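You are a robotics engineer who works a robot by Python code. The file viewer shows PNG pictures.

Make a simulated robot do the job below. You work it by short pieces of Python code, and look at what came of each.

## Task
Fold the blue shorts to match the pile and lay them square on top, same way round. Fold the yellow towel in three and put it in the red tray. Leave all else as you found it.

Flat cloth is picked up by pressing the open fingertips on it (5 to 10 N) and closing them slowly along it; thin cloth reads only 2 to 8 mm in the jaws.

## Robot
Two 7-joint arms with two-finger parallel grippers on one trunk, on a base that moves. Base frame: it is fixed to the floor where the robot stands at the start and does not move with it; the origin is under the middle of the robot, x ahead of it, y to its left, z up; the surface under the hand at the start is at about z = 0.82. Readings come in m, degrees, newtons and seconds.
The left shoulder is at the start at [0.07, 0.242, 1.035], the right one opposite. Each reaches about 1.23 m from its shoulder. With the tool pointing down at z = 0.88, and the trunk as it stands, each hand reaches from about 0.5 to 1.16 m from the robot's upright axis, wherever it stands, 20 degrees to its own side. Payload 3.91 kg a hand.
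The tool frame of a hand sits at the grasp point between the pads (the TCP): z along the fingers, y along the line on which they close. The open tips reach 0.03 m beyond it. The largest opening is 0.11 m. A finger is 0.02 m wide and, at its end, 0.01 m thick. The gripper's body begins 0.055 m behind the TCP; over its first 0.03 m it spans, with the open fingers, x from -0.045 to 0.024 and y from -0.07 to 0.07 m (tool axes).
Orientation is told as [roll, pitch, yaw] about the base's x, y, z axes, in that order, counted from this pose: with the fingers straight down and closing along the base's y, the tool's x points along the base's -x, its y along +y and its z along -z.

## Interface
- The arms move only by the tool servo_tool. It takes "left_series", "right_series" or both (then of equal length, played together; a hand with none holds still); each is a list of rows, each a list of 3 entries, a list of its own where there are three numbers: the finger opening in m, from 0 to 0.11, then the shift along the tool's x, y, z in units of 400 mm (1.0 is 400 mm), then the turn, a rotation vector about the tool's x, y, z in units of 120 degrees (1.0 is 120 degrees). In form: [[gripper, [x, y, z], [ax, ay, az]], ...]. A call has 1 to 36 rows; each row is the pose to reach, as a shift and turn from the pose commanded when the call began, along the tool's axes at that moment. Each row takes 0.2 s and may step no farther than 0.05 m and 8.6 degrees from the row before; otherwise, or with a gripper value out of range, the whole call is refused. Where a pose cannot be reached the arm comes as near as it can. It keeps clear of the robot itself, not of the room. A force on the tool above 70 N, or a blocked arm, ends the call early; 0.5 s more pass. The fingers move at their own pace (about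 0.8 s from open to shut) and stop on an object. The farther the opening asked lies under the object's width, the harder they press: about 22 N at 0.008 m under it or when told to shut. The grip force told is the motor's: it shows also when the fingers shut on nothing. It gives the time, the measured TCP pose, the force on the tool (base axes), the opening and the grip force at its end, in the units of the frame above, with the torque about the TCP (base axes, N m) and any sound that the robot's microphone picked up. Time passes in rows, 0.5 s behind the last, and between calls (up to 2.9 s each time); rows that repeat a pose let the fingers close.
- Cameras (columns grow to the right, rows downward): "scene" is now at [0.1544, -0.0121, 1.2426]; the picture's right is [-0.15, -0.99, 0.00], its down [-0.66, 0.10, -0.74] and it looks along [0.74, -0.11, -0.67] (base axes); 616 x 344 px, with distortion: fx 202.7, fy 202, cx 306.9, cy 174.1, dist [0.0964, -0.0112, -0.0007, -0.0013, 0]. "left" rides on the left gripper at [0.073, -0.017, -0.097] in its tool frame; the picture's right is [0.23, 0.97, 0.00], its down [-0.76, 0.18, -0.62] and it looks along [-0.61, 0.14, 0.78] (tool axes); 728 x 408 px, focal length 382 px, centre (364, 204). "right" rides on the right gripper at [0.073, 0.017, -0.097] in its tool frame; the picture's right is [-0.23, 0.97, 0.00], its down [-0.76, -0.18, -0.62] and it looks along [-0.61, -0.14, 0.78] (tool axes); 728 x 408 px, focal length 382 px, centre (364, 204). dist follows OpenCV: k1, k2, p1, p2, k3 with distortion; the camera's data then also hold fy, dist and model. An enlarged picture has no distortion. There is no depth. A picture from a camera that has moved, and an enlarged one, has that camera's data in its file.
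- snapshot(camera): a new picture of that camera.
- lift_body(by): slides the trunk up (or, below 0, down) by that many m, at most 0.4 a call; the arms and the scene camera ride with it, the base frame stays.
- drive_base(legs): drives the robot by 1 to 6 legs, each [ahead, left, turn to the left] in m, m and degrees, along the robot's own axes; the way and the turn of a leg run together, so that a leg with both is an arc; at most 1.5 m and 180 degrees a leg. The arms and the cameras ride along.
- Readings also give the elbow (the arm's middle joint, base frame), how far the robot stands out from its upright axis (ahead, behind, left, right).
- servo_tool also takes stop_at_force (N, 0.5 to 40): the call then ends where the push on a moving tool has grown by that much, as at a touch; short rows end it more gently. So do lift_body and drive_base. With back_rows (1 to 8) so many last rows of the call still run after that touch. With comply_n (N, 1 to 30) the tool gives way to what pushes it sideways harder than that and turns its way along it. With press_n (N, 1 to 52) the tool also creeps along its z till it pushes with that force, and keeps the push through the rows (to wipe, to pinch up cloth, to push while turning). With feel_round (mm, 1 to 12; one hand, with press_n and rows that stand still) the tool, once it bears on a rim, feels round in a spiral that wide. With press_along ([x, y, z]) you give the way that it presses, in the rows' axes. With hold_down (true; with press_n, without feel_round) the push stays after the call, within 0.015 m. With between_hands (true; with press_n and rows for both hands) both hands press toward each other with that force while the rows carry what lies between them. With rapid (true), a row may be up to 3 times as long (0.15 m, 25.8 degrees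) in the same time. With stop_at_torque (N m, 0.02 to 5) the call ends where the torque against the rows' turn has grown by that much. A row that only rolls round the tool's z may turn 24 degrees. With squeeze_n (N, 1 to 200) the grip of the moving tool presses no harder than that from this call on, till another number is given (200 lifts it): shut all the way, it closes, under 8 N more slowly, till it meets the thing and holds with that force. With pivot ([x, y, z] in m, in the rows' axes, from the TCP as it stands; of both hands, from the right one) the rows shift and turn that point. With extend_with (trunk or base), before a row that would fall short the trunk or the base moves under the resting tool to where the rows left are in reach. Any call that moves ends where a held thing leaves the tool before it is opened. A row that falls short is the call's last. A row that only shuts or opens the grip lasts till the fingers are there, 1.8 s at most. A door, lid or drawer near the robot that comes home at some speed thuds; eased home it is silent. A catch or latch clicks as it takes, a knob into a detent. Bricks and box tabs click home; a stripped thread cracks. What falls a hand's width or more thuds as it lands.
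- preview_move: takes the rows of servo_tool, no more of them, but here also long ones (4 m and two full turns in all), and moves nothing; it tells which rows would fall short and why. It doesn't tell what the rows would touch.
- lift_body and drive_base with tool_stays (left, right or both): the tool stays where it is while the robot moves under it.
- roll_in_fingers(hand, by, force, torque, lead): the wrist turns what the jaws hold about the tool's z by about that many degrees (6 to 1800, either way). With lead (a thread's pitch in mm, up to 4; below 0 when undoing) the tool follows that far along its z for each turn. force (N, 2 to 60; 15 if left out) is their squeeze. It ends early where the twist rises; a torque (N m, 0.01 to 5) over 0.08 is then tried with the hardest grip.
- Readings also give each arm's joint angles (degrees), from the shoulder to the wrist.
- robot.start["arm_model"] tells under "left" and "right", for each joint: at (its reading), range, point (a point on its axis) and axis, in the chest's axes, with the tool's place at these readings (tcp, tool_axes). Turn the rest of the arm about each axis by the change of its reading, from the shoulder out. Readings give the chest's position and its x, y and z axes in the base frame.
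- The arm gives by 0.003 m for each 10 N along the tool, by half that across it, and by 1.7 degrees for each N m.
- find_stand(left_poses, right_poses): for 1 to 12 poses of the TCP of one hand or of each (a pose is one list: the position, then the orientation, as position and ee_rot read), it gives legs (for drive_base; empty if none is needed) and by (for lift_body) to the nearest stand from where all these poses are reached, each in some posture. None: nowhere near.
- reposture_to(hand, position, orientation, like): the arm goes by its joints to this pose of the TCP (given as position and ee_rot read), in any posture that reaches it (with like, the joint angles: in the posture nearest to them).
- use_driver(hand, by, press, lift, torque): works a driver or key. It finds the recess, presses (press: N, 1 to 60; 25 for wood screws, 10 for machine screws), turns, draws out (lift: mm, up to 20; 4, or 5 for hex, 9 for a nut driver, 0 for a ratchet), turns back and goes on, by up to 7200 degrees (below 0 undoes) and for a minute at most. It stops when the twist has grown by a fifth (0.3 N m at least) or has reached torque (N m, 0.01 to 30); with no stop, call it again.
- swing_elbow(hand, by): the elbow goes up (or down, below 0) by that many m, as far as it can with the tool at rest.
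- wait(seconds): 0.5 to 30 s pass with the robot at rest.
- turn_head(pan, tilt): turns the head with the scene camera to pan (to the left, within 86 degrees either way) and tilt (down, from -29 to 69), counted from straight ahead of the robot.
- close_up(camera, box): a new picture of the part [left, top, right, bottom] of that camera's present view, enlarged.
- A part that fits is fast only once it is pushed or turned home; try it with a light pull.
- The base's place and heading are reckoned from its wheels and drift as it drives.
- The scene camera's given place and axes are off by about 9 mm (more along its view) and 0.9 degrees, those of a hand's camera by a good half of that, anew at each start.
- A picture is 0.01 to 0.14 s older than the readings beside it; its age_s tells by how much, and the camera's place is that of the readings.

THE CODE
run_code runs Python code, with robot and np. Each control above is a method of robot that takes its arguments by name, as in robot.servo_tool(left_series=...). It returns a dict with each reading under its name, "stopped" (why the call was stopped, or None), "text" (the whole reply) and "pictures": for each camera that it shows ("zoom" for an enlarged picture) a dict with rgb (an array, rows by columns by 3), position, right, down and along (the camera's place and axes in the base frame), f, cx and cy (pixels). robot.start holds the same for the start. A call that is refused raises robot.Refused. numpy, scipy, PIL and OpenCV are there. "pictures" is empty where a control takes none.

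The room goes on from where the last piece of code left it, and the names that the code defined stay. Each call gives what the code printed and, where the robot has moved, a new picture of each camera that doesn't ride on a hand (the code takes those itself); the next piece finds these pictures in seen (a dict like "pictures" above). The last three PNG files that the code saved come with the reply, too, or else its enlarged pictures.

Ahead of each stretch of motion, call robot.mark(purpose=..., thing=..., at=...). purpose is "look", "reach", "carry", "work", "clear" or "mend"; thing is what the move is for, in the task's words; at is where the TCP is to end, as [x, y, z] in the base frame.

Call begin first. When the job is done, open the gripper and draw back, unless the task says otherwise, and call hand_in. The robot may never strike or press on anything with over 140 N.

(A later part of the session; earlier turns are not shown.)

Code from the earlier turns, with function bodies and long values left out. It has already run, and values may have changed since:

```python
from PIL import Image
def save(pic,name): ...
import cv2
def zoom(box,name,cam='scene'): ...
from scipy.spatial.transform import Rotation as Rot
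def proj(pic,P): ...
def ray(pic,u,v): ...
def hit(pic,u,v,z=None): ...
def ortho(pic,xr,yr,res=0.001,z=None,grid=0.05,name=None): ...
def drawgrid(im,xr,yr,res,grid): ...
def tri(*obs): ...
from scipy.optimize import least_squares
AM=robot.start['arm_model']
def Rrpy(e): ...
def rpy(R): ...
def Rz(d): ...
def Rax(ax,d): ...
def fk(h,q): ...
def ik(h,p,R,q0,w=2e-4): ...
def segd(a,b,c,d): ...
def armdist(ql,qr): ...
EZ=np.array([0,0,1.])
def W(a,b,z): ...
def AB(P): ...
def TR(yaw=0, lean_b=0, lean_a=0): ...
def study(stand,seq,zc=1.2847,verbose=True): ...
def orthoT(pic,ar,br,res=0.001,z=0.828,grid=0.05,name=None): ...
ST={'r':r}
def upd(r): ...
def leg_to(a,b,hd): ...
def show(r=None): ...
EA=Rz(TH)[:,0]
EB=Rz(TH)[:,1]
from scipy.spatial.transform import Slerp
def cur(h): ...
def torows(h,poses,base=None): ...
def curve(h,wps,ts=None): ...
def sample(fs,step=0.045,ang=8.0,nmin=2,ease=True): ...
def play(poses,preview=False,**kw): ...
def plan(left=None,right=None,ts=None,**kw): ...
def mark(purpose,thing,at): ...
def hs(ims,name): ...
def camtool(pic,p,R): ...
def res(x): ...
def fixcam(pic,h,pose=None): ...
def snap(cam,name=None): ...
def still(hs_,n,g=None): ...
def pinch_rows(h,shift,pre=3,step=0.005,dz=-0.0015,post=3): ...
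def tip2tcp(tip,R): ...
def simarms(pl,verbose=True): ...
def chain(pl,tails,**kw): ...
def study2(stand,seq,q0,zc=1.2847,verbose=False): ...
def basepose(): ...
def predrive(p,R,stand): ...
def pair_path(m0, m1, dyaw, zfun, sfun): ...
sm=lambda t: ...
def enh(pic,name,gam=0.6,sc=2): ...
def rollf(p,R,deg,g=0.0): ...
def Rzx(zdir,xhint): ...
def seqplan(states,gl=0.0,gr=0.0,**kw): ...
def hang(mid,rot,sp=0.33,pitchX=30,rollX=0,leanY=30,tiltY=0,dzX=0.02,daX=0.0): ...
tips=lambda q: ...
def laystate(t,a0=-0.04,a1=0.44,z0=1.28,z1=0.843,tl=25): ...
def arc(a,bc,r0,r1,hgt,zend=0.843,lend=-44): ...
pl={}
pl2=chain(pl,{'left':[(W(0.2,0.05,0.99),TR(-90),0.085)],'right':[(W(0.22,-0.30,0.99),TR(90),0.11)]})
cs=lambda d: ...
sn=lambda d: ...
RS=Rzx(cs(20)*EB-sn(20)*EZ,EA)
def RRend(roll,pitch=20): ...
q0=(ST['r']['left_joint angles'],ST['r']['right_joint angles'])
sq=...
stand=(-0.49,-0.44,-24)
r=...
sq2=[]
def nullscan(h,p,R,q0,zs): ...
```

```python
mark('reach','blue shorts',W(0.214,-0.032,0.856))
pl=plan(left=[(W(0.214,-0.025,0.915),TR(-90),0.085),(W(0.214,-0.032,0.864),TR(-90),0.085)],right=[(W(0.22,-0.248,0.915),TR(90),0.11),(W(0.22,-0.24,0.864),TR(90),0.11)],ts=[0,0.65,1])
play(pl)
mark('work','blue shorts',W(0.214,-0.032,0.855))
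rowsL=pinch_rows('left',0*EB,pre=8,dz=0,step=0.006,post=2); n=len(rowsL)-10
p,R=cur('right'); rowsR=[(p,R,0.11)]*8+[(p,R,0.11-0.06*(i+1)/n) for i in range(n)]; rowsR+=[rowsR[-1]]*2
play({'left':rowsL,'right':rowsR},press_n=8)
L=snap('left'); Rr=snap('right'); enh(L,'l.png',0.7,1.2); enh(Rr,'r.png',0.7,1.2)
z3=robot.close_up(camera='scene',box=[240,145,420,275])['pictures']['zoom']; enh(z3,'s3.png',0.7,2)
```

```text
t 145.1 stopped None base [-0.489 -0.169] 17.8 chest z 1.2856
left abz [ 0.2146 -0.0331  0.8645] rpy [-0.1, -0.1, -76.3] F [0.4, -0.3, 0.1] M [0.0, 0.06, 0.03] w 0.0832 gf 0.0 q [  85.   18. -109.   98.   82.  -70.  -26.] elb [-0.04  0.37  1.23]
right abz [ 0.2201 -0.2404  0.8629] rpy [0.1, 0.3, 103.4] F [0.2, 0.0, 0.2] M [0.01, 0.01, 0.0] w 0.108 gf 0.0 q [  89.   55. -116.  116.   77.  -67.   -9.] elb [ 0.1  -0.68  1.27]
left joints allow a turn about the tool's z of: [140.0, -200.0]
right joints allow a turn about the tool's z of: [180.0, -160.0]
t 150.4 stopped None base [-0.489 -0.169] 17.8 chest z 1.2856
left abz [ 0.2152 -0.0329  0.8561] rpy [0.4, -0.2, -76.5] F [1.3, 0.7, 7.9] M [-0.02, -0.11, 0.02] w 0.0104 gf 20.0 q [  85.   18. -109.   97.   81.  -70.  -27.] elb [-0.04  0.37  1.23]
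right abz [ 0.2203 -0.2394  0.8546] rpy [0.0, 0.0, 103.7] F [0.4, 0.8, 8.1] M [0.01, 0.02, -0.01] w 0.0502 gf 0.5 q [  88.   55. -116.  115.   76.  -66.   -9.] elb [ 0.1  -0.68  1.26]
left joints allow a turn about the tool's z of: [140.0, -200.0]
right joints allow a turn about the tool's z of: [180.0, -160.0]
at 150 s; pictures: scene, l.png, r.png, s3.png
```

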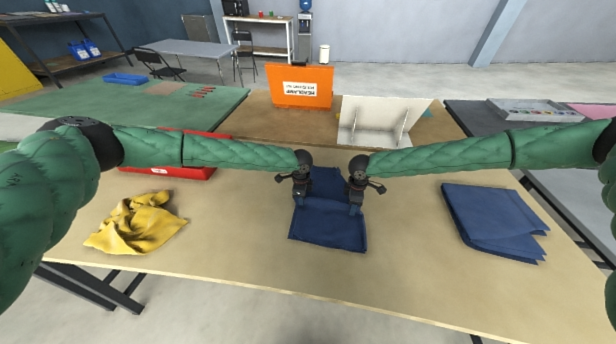

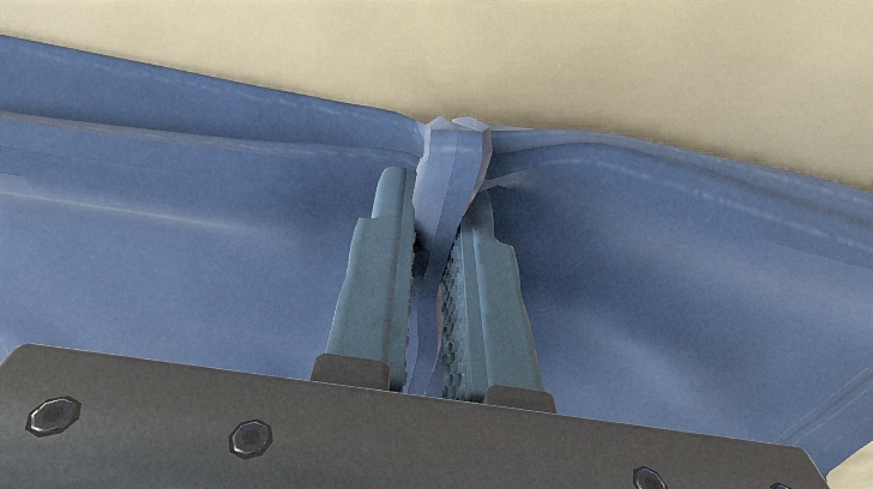

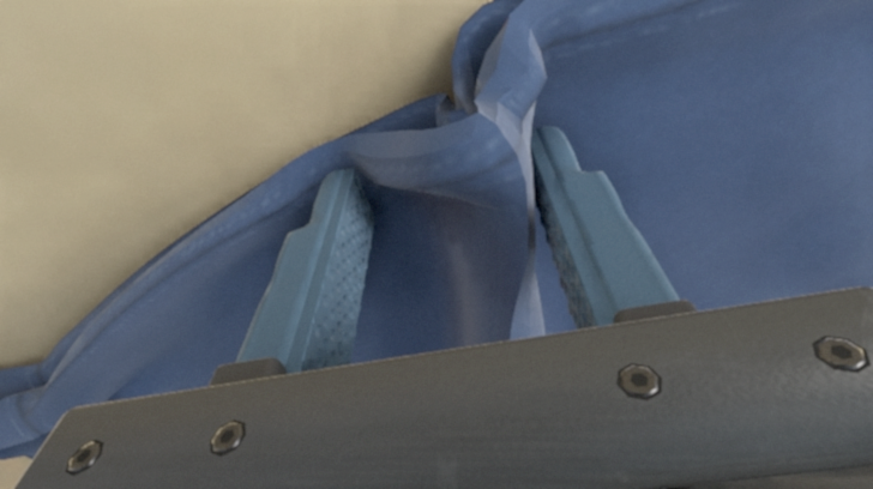

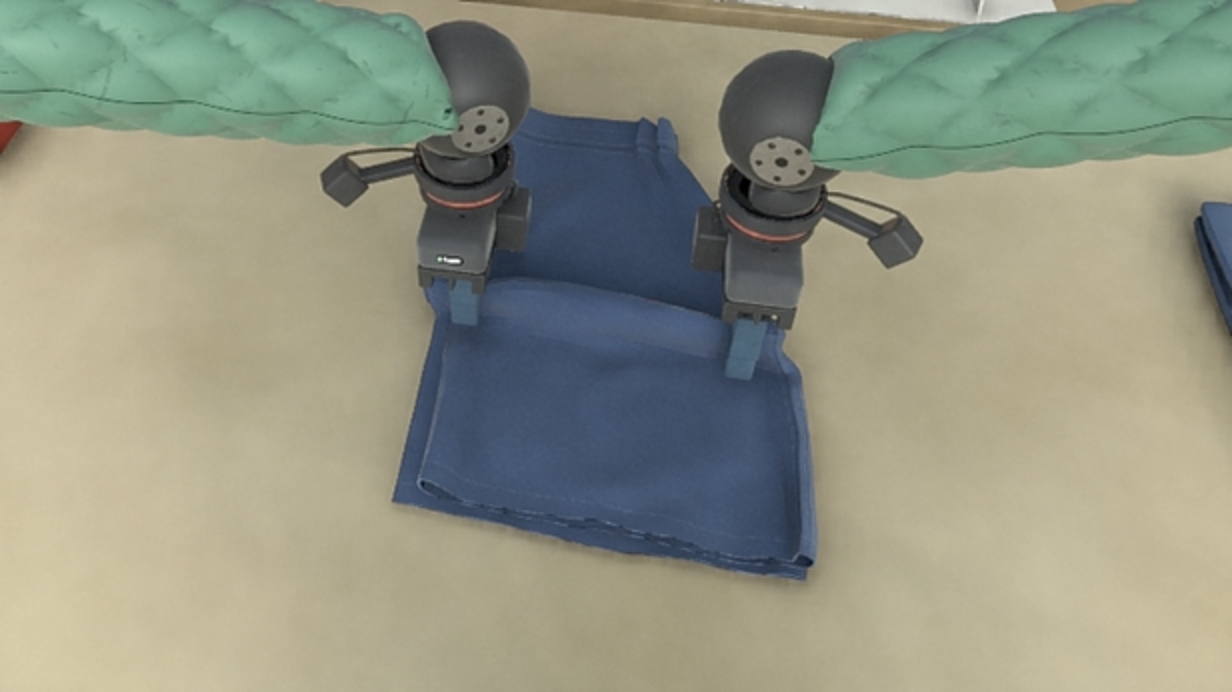

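```python
RS=Rzx(cs(20)*EB-sn(20)*EZ,-EA)
p,R=cur('right')
pl={'right':[(p+0.004*EZ,R,0.056),(p+0.025*EZ,R,0.062),(p+0.055*EZ-0.01*EB,R,0.066)]}
pl=chain(pl,{'right':[(W(0.22,-0.31,0.945),TR(45,-25),0.09),(W(0.212,-0.335,0.925),TR(8,-58),0.11),(W(0.21,-0.335,0.898),RS,0.11)]})
def lowest(q):
    p,R,g_=q; pts=[p+R@np.array([x,s_*y,z_]) for s_ in (-1,1) for x,y,z_ in ((0.01,g_/2+0.01,0.03),(-0.01,g_/2+0.01,0.03),(0.024,0.07,-0.055),(-0.045,0.07,-0.055),(0.095,0.035,-0.097))]
    pts=np.array(pts); return AB(pts[pts[:,2].argmin()])
print(np.round([lowest(q) for q in pl['right']],3)[:,1:].T)
simarms(pl); r=play(pl,preview=True)
if 'every row' in r['text']:
    mark('reach','blue shorts',pl['right'][-1][0]); play(pl)
    Rr=snap('right'); enh(Rr,'r.png',0.7,1.5)
    z3=robot.close_up(camera='scene',box=[280,160,460,275])['pictures']['zoom']; enh(z3,'s3.png',0.7,2)
```

```text
[[-0.249 -0.249 -0.259 -0.267 -0.282 -0.296 -0.309 -0.32  -0.33  -0.339
  -0.344 -0.347 -0.35  -0.351 -0.349 -0.346 -0.339 -0.332 -0.329]
 [ 0.829  0.85   0.88   0.884  0.89   0.895  0.899  0.901  0.901  0.898
   0.893  0.885  0.878  0.87   0.862  0.855  0.844  0.833  0.827]]
err 0.0 dist [0.2  0.2  0.21 0.22 0.23 0.24 0.25 0.26 0.27 0.28 0.28 0.29 0.29 0.3
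 0.3  0.3  0.3  0.3  0.3 ] [  85.   18. -109.   97.   81.  -70.  -27.] [ 47.  79. -79. 111. 162. -34. -17.]
every row is in reach
t 154.8 stopped None base [-0.489 -0.169] 17.8 chest z 1.2843
left abz [ 0.2153 -0.0331  0.8561] rpy [0.4, -0.2, -76.6] F [1.0, 0.6, 8.3] M [0.04, -0.12, 0.03] w 0.0104 gf 20.2 q [  85.   18. -109.   97.   81.  -70.  -27.] elb [-0.04  0.37  1.22]
right abz [ 0.209  -0.3359  0.8953] rpy [69.8, 0.2, 13.1] F [-2.0, 1.0, -1.1] M [0.06, -0.08, -0.21] w 0.109 gf 0.0 q [ 52.  80. -84. 112. 164. -33. -19.] elb [-0.09 -0.85  1.2 ]
right joints allow a turn about the tool's z of: [190.0, -190.0]
at 155 s; pictures: scene, r.png, s3.png
```

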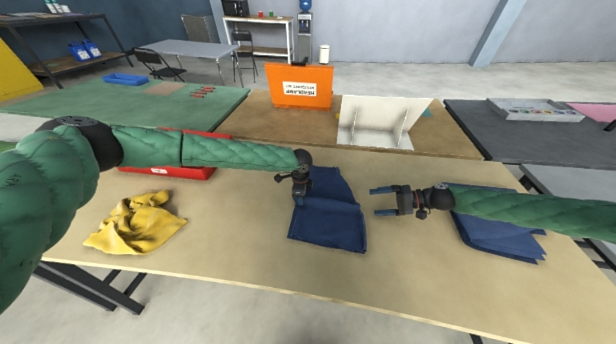

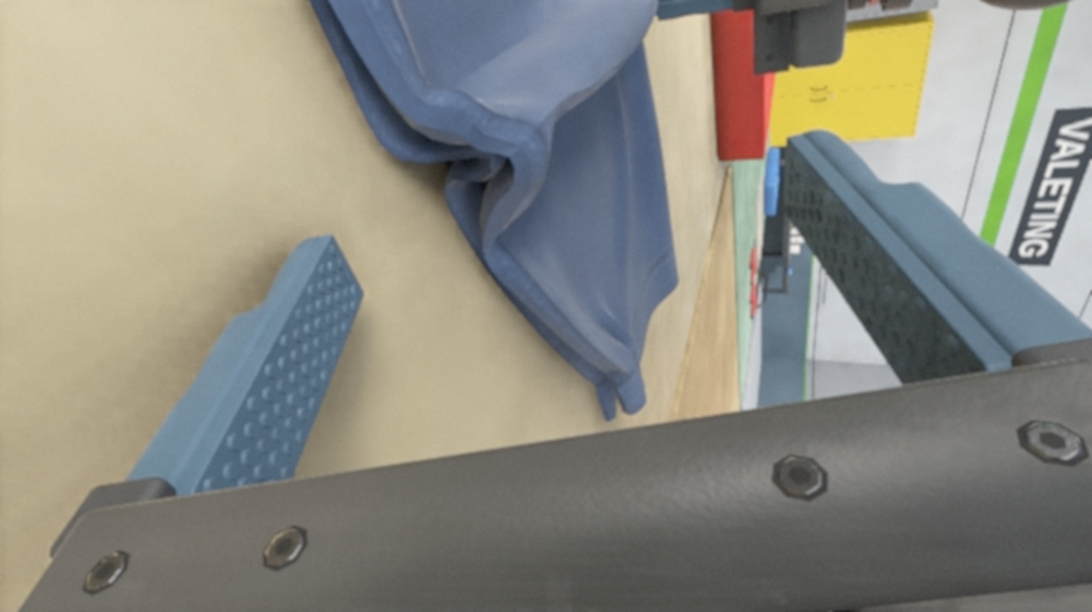

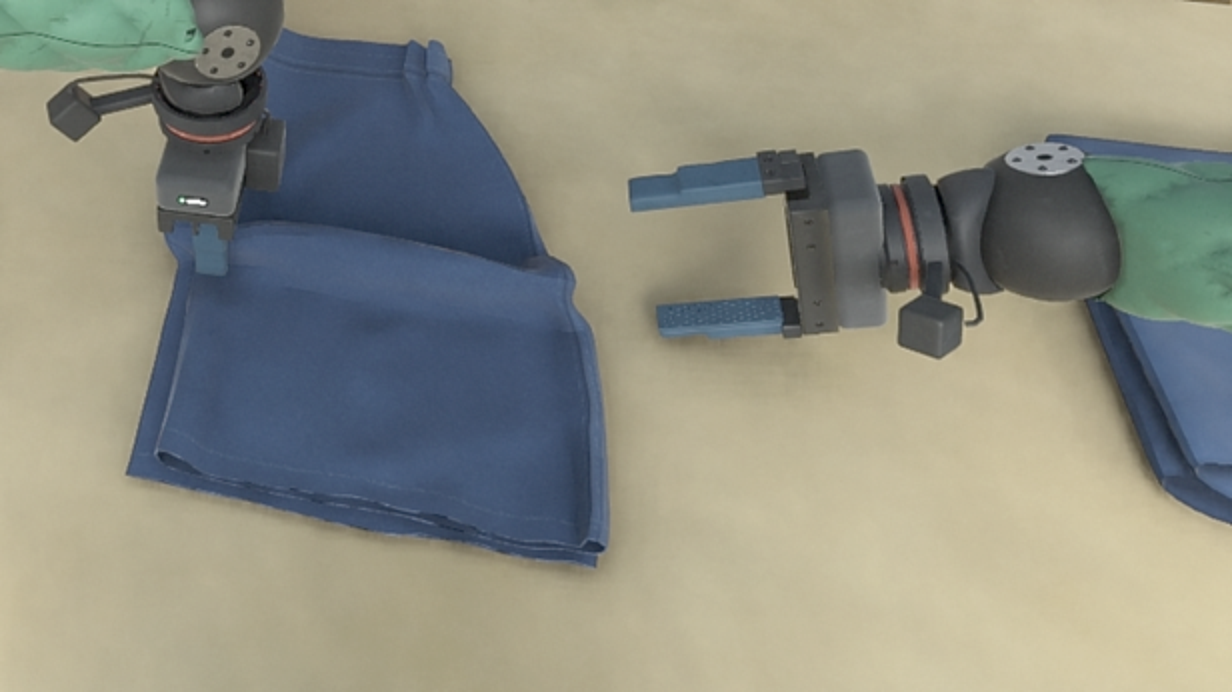

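```python
zr=fixcam(robot.close_up(camera='right',box=[220,30,420,200])['pictures']['zoom'],'right')
im=(255*(np.asarray(zr['rgb'])/255.)**0.7).astype(np.uint8).copy()
# grid on the vertical plane b=-0.27 (a, z) 
for a_ in np.arange(0.16,0.28,0.02):
    for z_ in np.arange(0.82,0.881,0.01):
        uv=proj(zr,W(a_,-0.272,z_))[0]; cv2.circle(im,(int(uv[0]),int(uv[1])),1,(255,0,0),-1)
    uv=proj(zr,W(a_,-0.272,0.82))[0]; cv2.putText(im,'%.2f'%a_,(int(uv[0])-40,int(uv[1])),0,0.4,(255,0,0),1)
Image.fromarray(np.rot90(im,1).copy()).resize((816,1456),Image.BICUBIC).crop((0,300,816,1200)).save('zr.png')
```

```text
at 155 s; pictures: zr.png
```

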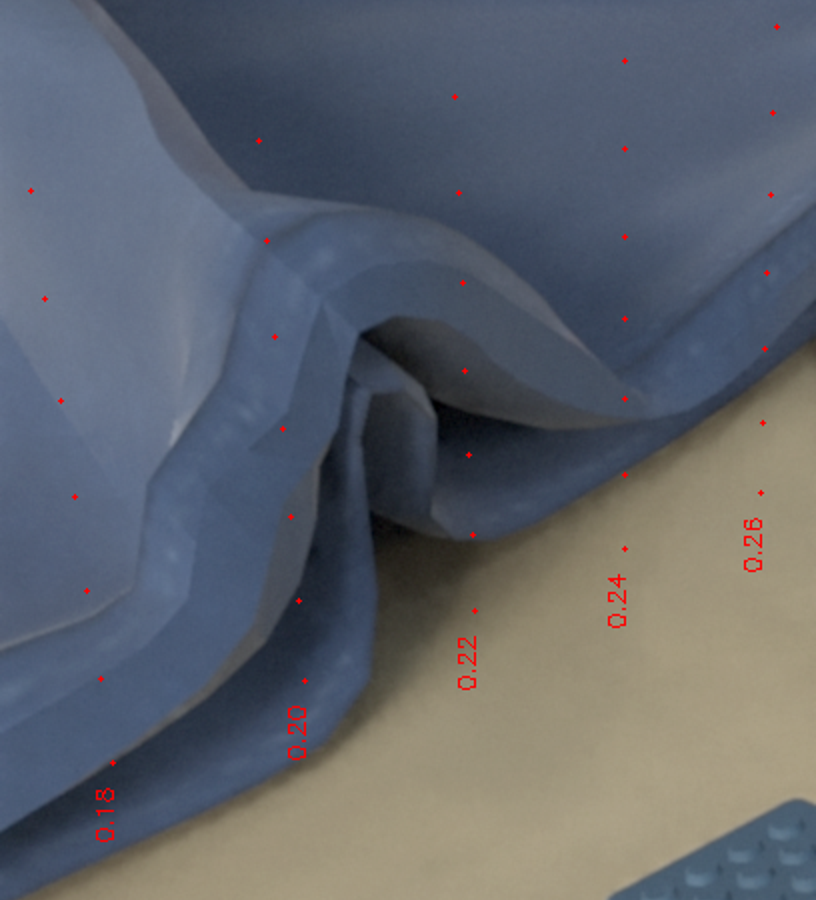

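```python
Rr=snap('right'); im=(255*(np.asarray(Rr['rgb'])/255.)**0.7).astype(np.uint8).copy()
for (u,v),col in (((330,225),(255,0,0)),((420,243),(0,255,0)),((480,258),(255,255,0))):
    for z_ in np.arange(0.84,0.891,0.01):
        P=hit(z3,u/2,v/2,z_); uv=proj(Rr,P)[0]; cv2.circle(im,(int(uv[0]),int(uv[1])),1,col,-1)
        print((u,v),AB(P).round(3),uv.round())
Image.fromarray(im[:200,200:520]).resize((1280,800),Image.BICUBIC).save('r.png')
L=snap('left'); enh(L,'l.png',0.7,1.2)
```

```text
(330, 225) [ 0.248 -0.104  0.84 ] [408.  54.]
(330, 225) [ 0.239 -0.105  0.85 ] [418.  42.]
(330, 225) [ 0.23  -0.105  0.86 ] [429.  30.]
(330, 225) [ 0.221 -0.106  0.87 ] [440.  16.]
(330, 225) [ 0.212 -0.106  0.88 ] [451.   2.]
(330, 225) [ 0.203 -0.107  0.89 ] [464. -14.]
(420, 243) [ 0.241 -0.167  0.84 ] [385.  79.]
(420, 243) [ 0.233 -0.167  0.85 ] [396.  65.]
(420, 243) [ 0.224 -0.166  0.86 ] [407.  51.]
(420, 243) [ 0.215 -0.166  0.87 ] [420.  35.]
(420, 243) [ 0.206 -0.166  0.88 ] [434.  19.]
(420, 243) [ 0.197 -0.165  0.89 ] [448.   1.]
(480, 258) [ 0.234 -0.208  0.84 ] [363.  96.]
(480, 258) [ 0.226 -0.207  0.85 ] [375.  81.]
(480, 258) [ 0.217 -0.206  0.86 ] [388.  65.]
(480, 258) [ 0.208 -0.205  0.87 ] [402.  48.]
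(480, 258) [ 0.2   -0.204  0.88 ] [417.  29.]
(480, 258) [ 0.191 -0.203  0.89 ] [434.   9.]
at 155 s; pictures: r.png, l.png
```

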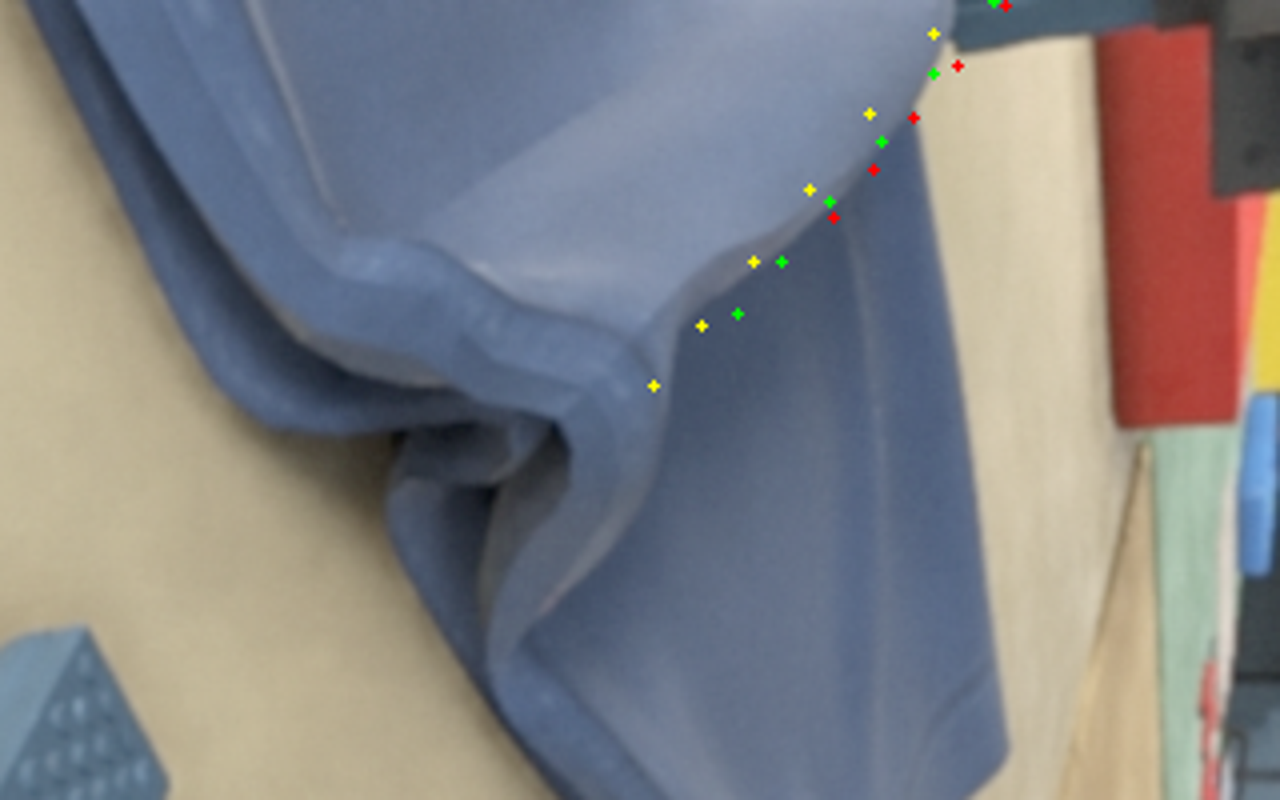

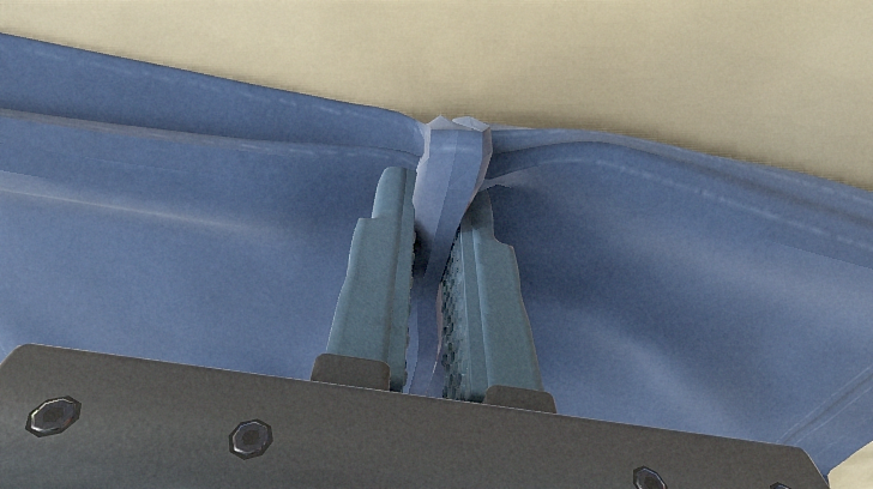

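```python
p,R=cur('left'); R=TR(-90)
pl={'left':[(p+0.003*EZ,R,0.025),(p+0.008*EZ,R,0.045),(p+0.017*EZ-0.01*EB,R,0.062)]}
pl=chain(pl,{'left':[(W(0.212,-0.13,0.874),R,0.062),(W(0.211,-0.168,0.862),R,0.062)]},step=0.035)
mark('reach','blue shorts',pl['left'][-1][0]); play(pl)
mark('work','blue shorts',W(0.211,-0.168,0.925))
r=play({'left':pinch_rows('left',0*EB,pre=6,dz=0,step=0.007,post=2)},press_n=8)
play(plan(left=[(W(0.211,-0.168,0.925),R,0)],step=0.025))
Rr=snap('right'); enh(Rr,'r.png',0.7,1.5)
z3=robot.close_up(camera='scene',box=[260,150,440,275])['pictures']['zoom']; enh(z3,'s3.png',0.7,2)
```

```text
t 156.8 stopped None base [-0.489 -0.169] 17.8 chest z 1.285
left abz [ 0.21   -0.1679  0.8576] rpy [-0.2, 0.3, -76.5] F [0.1, 0.2, 0.0] M [-0.01, 0.01, 0.01] w 0.0616 gf 0.0 q [  83.    7. -107.   92.   82.  -72.  -19.] elb [0.01 0.27 1.21]
right abz [ 0.2091 -0.3353  0.8954] rpy [69.7, 0.2, 13.1] F [-2.1, 1.1, -0.7] M [0.02, -0.1, -0.23] w 0.109 gf 0.0 q [ 52.  80. -85. 112. 164. -33. -18.] elb [-0.09 -0.85  1.2 ]
left joints allow a turn about the tool's z of: [150.0, -220.0]
t 160.5 stopped None base [-0.489 -0.169] 17.8 chest z 1.285
left abz [ 0.2108 -0.1684  0.8544] rpy [-0.3, 0.3, -76.6] F [-0.8, 0.6, 7.8] M [-0.04, 0.04, 0.01] w 0.0134 gf 21.9 q [  83.    6. -107.   92.   82.  -73.  -20.] elb [0.01 0.27 1.21]
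right abz [ 0.2089 -0.3355  0.8954] rpy [69.7, 0.2, 13.1] F [-2.0, 1.1, -0.7] M [0.01, -0.1, -0.21] w 0.109 gf 0.1 q [ 52.  80. -85. 112. 164. -33. -18.] elb [-0.08 -0.85  1.2 ]
left joints allow a turn about the tool's z of: [150.0, -220.0]
t 162.0 stopped None base [-0.489 -0.169] 17.8 chest z 1.2852
left abz [ 0.2108 -0.1672  0.9216] rpy [-0.3, -0.2, -76.1] F [0.2, 0.2, -2.0] M [-0.03, 0.01, 0.0] w 0.0081 gf 15.8 q [  86.    8. -104.   95.   85.  -76.  -19.] elb [0.01 0.28 1.24]
right abz [ 0.209  -0.3354  0.8954] rpy [69.7, 0.2, 13.1] F [-2.0, 1.1, -0.8] M [0.02, -0.1, -0.22] w 0.109 gf 0.1 q [ 52.  80. -85. 112. 164. -33. -19.] elb [-0.09 -0.85  1.21]
left joints allow a turn about the tool's z of: [150.0, -190.0]
at 162 s; pictures: scene, r.png, s3.png
```

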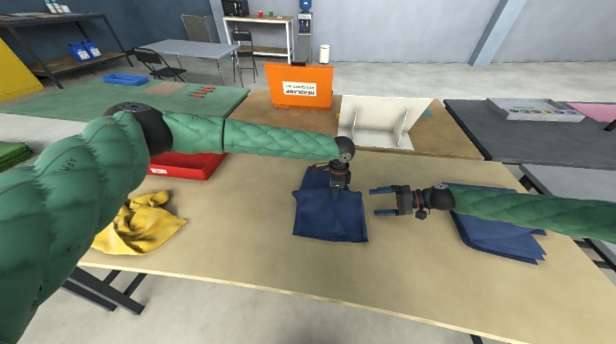

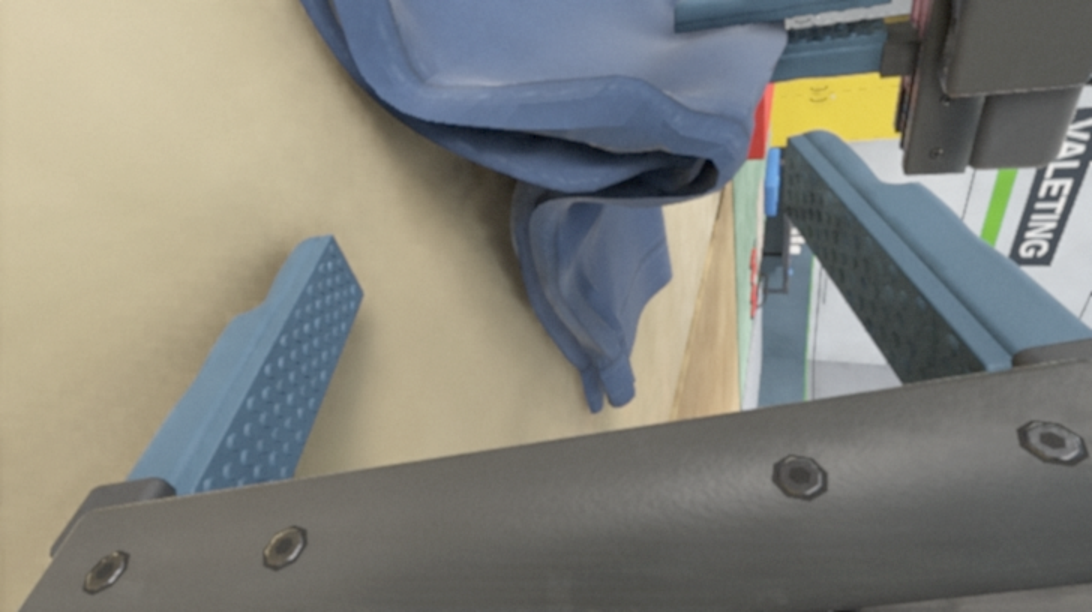

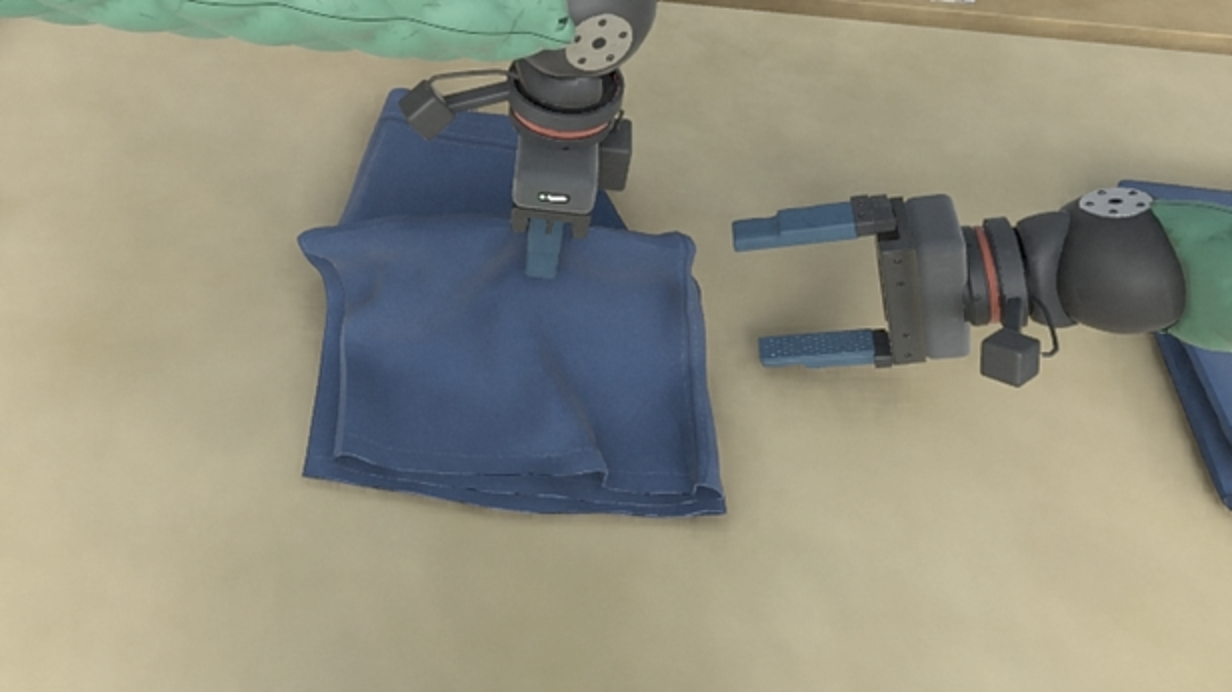

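```python
def mouth(bp=-0.272,box=[230,10,530,230]):
    zr=fixcam(robot.close_up(camera='right',box=box)['pictures']['zoom'],'right')
    im=(255*(np.asarray(zr['rgb'])/255.)**0.55).astype(np.uint8).copy(); im=cv2.resize(im,None,fx=2,fy=2,interpolation=cv2.INTER_CUBIC)
    for a_ in np.arange(0.16,0.28,0.02):
        for z_ in np.arange(0.82,0.941,0.01):
            uv=2*proj(zr,W(a_,bp,z_))[0]; cv2.circle(im,(int(uv[0]),int(uv[1])),2,(255,0,0) if round(z_*100)%5 else (255,255,0),-1)
        uv=2*proj(zr,W(a_,bp,0.82))[0]; cv2.putText(im,'%.2f'%a_,(int(uv[0])-50,int(uv[1])),0,0.6,(255,0,0),1)
    Image.fromarray(np.rot90(im,1).copy()).save('zr.png'); return zr
zr=mouth(); L=snap('left'); enh(L,'l.png',0.7,1.2)
```

```text
at 162 s; pictures: zr.png, l.png
```

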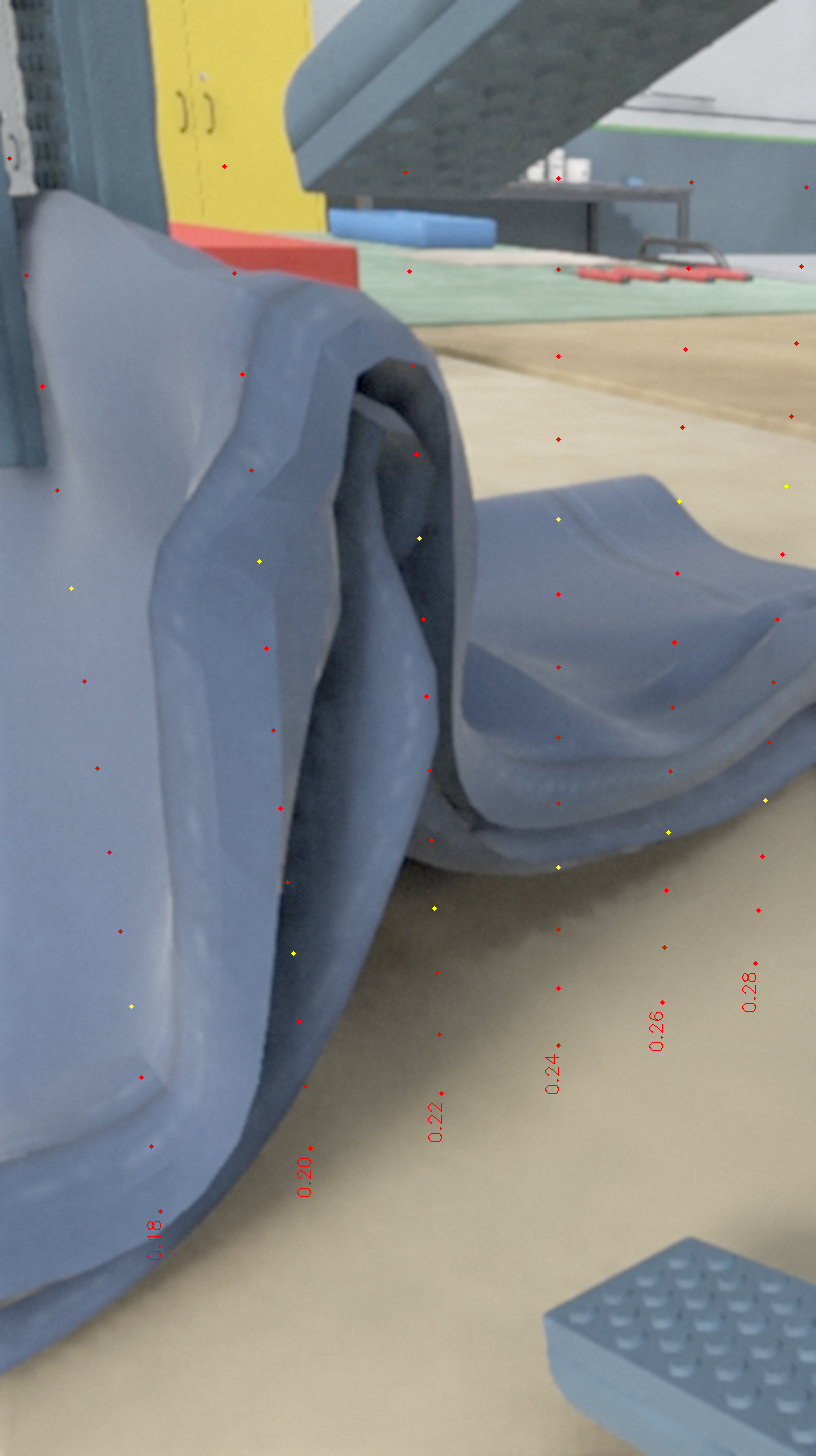

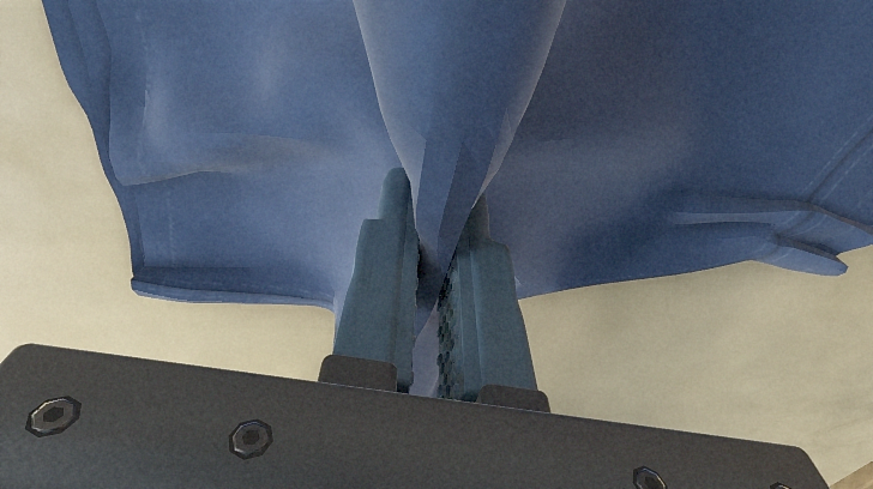

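```python
mark('reach','blue shorts',W(0.213,-0.238,0.8955))
play(plan(right=[(W(0.213,-0.238,0.8955),RS,0.11)],step=0.018))
Rr=snap('right'); enh(Rr,'r.png',0.6,1.5)
z3=robot.close_up(camera='scene',box=[280,160,420,255])['pictures']['zoom']; enh(z3,'s3.png',0.7,2)
```

```text
t 164.0 stopped None base [-0.489 -0.169] 17.8 chest z 1.2845
left abz [ 0.211  -0.1672  0.922 ] rpy [-0.3, -0.2, -76.1] F [0.3, 0.4, -2.1] M [-0.05, 0.02, 0.0] w 0.0081 gf 15.7 q [  87.    8. -104.   95.   85.  -76.  -19.] elb [0.01 0.28 1.24]
right abz [ 0.2127 -0.2383  0.8952] rpy [69.8, -0.2, 13.7] F [-2.4, 0.9, -1.0] M [0.06, -0.11, -0.28] w 0.109 gf 0.0 q [ 40.  70. -68. 113. 144. -28.   1.] elb [-0.06 -0.81  1.13]
right joints allow a turn about the tool's z of: [180.0, -200.0]
at 164 s; pictures: scene, r.png, s3.png
```

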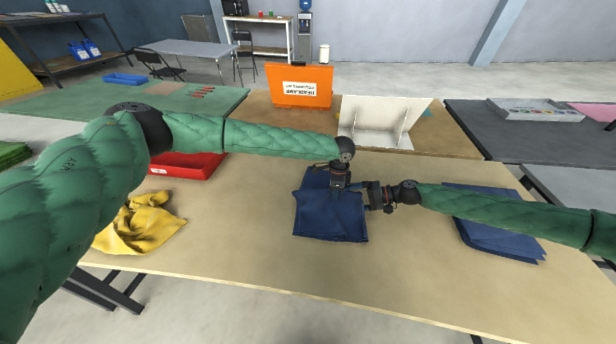

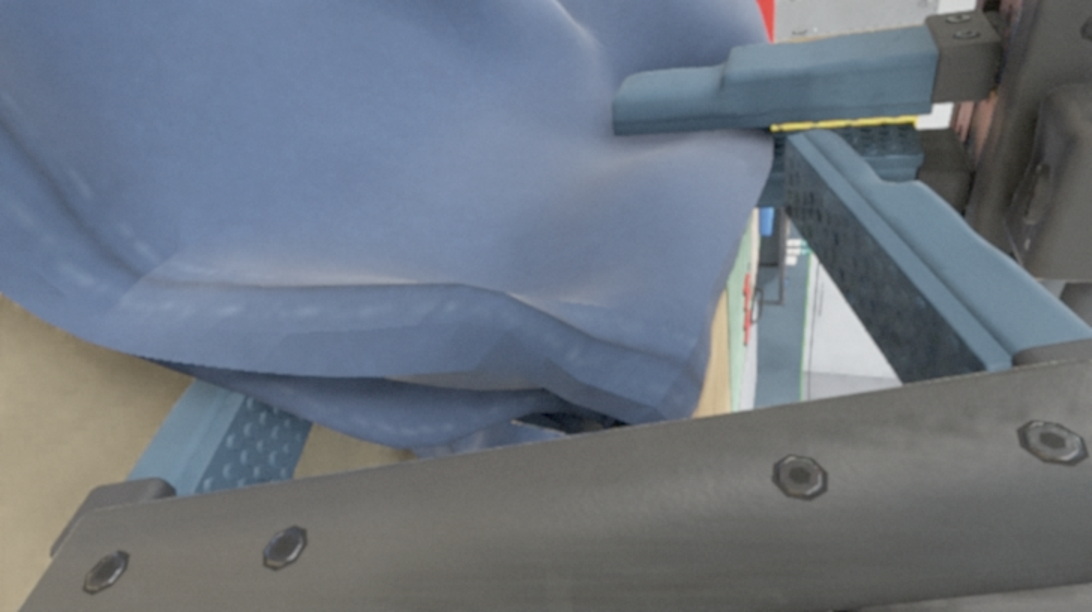

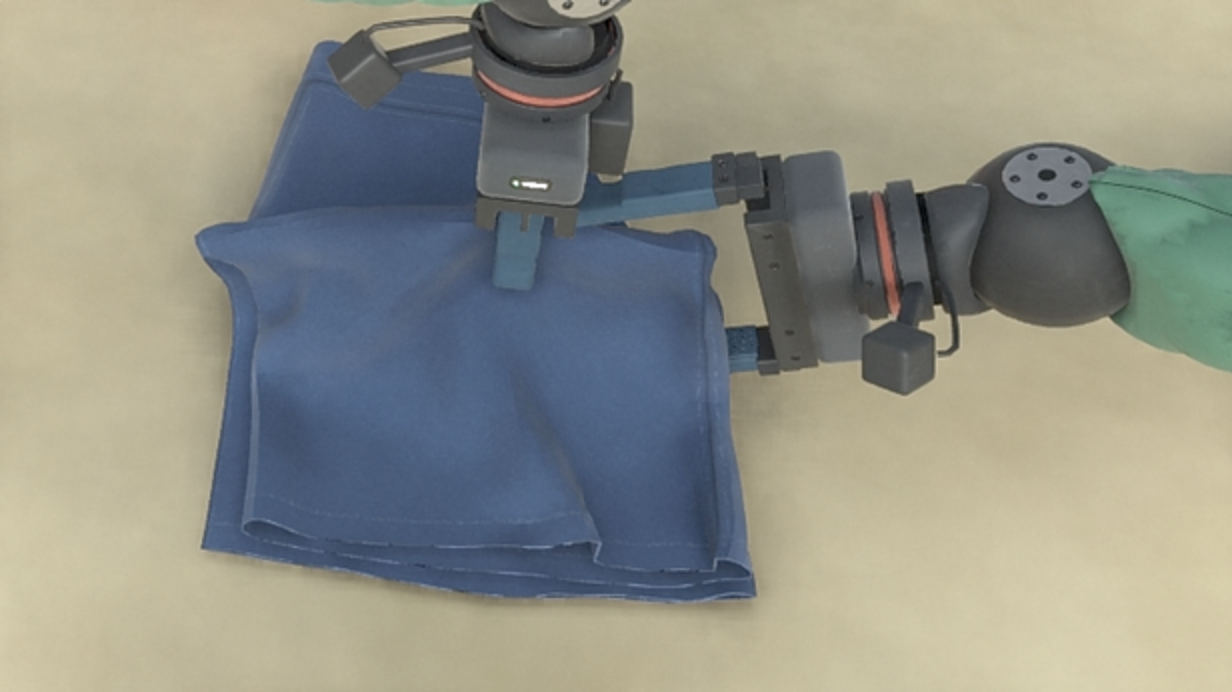

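```python
p,R=cur('right'); RS2=Rzx(cs(15)*EB-sn(15)*EZ,-EA); p1=W(0.214,-0.251,0.926)
sl=Slerp([0,1],Rot.from_matrix([R,RS2])); n=12
rows=[(p+(p1-p)*(i/n),sl(i/n).as_matrix(),0.11*(1-i/n)) for i in range(1,n+1)]; rows+=[rows[-1]]*2
mark('work','blue shorts',p1); play({'right':rows})
Rr=snap('right'); enh(Rr,'r.png',0.6,1.5); L=snap('left'); enh(L,'l.png',0.7,1.2)
z3=robot.close_up(camera='scene',box=[280,160,420,255])['pictures']['zoom']; enh(z3,'s3.png',0.7,2)
```

```text
t 167.1 stopped None base [-0.489 -0.169] 17.8 chest z 1.2855
left abz [ 0.2111 -0.1685  0.9233] rpy [-0.3, -0.5, -76.2] F [1.8, -4.1, 1.5] M [-0.23, 0.0, -0.02] w 0.0081 gf 15.5 q [  86.    8. -104.   95.   85.  -75.  -19.] elb [0.01 0.28 1.24]
right abz [ 0.2141 -0.2497  0.9249] rpy [75.0, 0.3, 13.4] F [-3.5, 5.9, -4.3] M [0.01, -0.05, -0.2] w 0.0125 gf 20.3 q [ 28.  70. -53. 114. 147. -31.  -1.] elb [-0.08 -0.82  1.11]
right joints allow a turn about the tool's z of: [180.0, -200.0]
at 167 s; pictures: scene, r.png, l.png, s3.png
```

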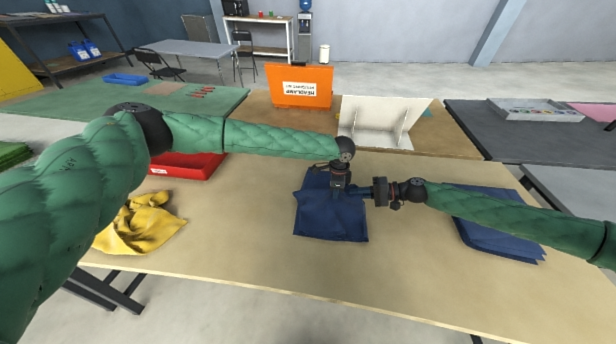

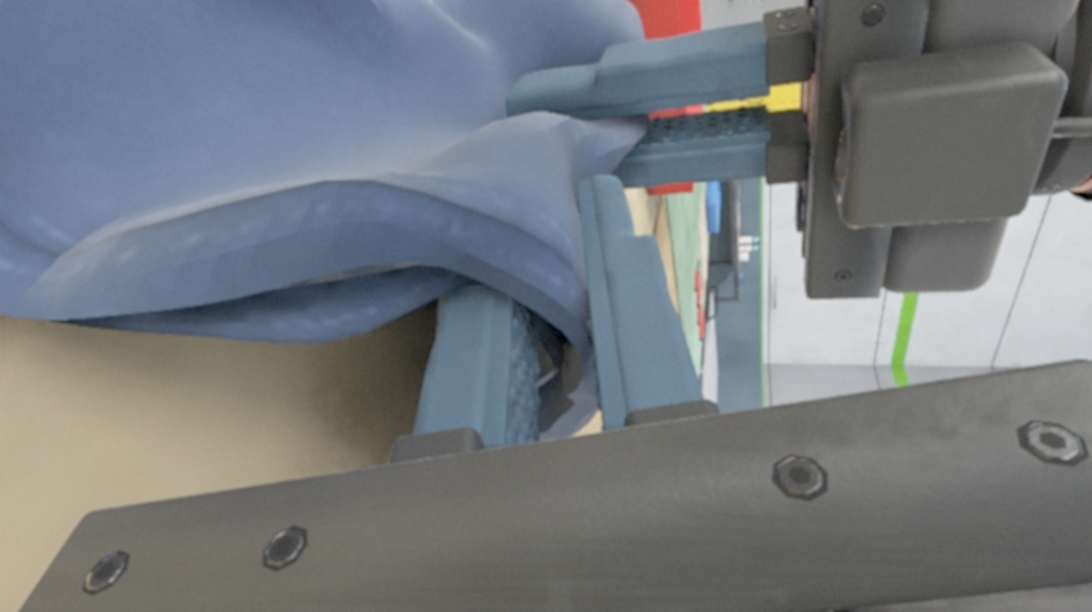

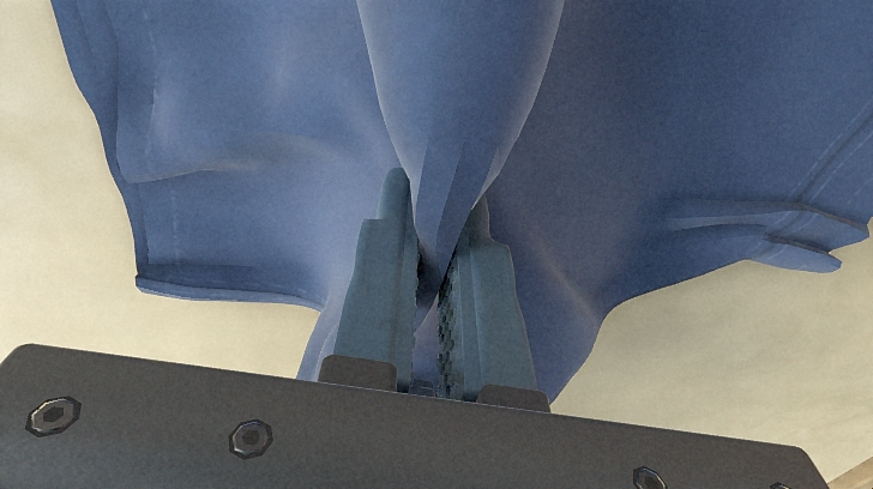

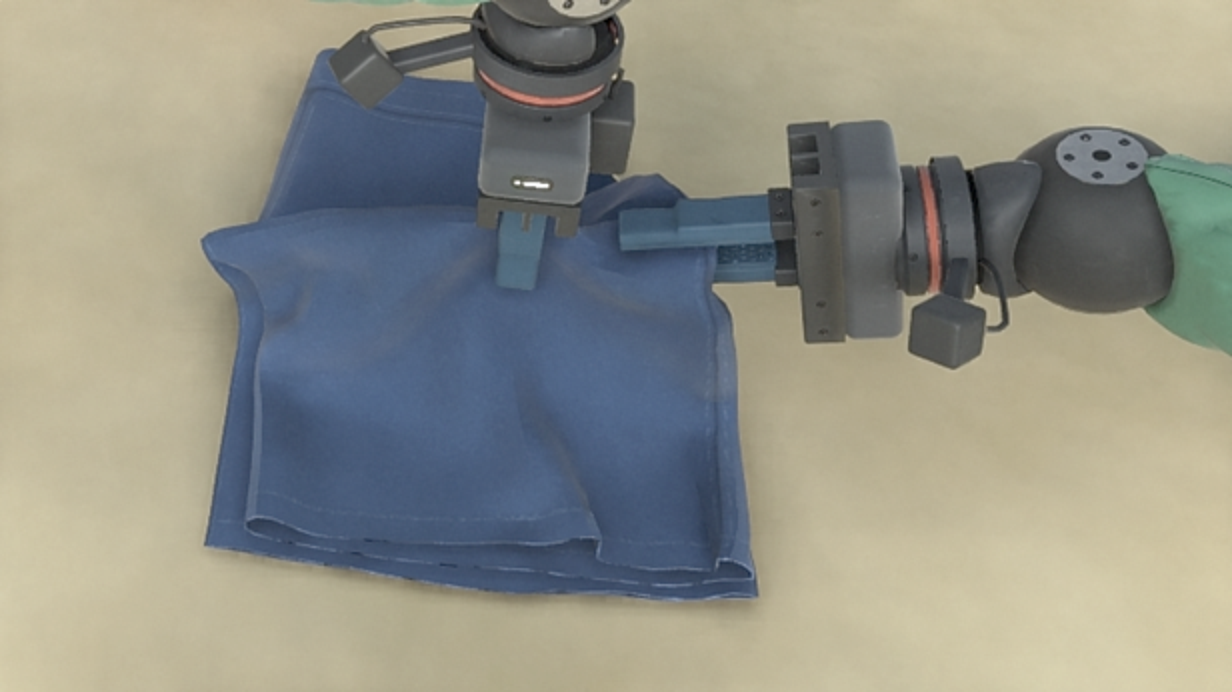

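```python
im=(255*(np.asarray(L['rgb'])/255.)**0.7).astype(np.uint8).copy()
for (u,v),col in (((203,240),(255,0,0)),((270,221),(0,255,0)),((340,208),(255,255,0))):
    for z_ in np.arange(0.87,0.941,0.015):
        P=hit(z3,u/2,v/2,z_); uv=proj(L,P)[0]; print((u,v),AB(P).round(3),uv.round())
p,R=cur('left'); R=TR(-90)
pl={'left':[(p,R,0.022),(p,R,0.04),(p-0.003*EZ+0.01*EB,R,0.056)]}
pl=chain(pl,{'left':[(W(0.211,-0.03,0.905),R,0.06)]},step=0.03)
mark('reach','blue shorts',pl['left'][-1][0]); play(pl)
L=snap('left'); enh(L,'l.png',0.7,1.2); Rr=snap('right'); enh(Rr,'r.png',0.6,1.5)
z3=robot.close_up(camera='scene',box=[265,160,405,255])['pictures']['zoom']; enh(z3,'s3.png',0.7,2)
```

```text
(203, 240) [0.227 0.011 0.87 ] [ 742. -885.]
(203, 240) [0.214 0.007 0.885] [  718. -1077.]
(203, 240) [0.2   0.003 0.9  ] [  677. -1400.]
(203, 240) [ 0.187 -0.001  0.915] [  595. -2049.]
(203, 240) [ 0.173 -0.004  0.93 ] [  344. -4035.]
(270, 221) [ 0.248 -0.024  0.87 ] [ 685. -415.]
(270, 221) [ 0.234 -0.027  0.885] [ 660. -473.]
(270, 221) [ 0.22 -0.03  0.9 ] [ 626. -556.]
(270, 221) [ 0.206 -0.033  0.915] [ 573. -682.]
(270, 221) [ 0.192 -0.036  0.93 ] [ 481. -901.]
(340, 208) [ 0.264 -0.063  0.87 ] [ 633. -150.]
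(340, 208) [ 0.25  -0.064  0.885] [ 610. -165.]
(340, 208) [ 0.236 -0.066  0.9  ] [ 579. -183.]
(340, 208) [ 0.221 -0.068  0.915] [ 537. -209.]
(340, 208) [ 0.207 -0.07   0.93 ] [ 477. -246.]
t 170.3 stopped None base [-0.489 -0.169] 17.8 chest z 1.2862
left abz [ 0.2108 -0.0288  0.9044] rpy [0.3, 0.2, -76.7] F [0.3, 0.1, -0.4] M [-0.02, 0.03, 0.01] w 0.0591 gf 0.1 q [  87.   20. -106.  100.   83.  -73.  -26.] elb [-0.05  0.38  1.25]
right abz [ 0.2146 -0.251   0.926 ] rpy [75.1, 0.2, 13.3] F [-2.4, 1.8, -2.1] M [0.05, -0.06, -0.27] w 0.0121 gf 19.8 q [ 28.  70. -53. 113. 147. -32.  -1.] elb [-0.08 -0.82  1.11]
left joints allow a turn about the tool's z of: [140.0, -200.0]
at 170 s; pictures: scene, l.png, r.png, s3.png
```

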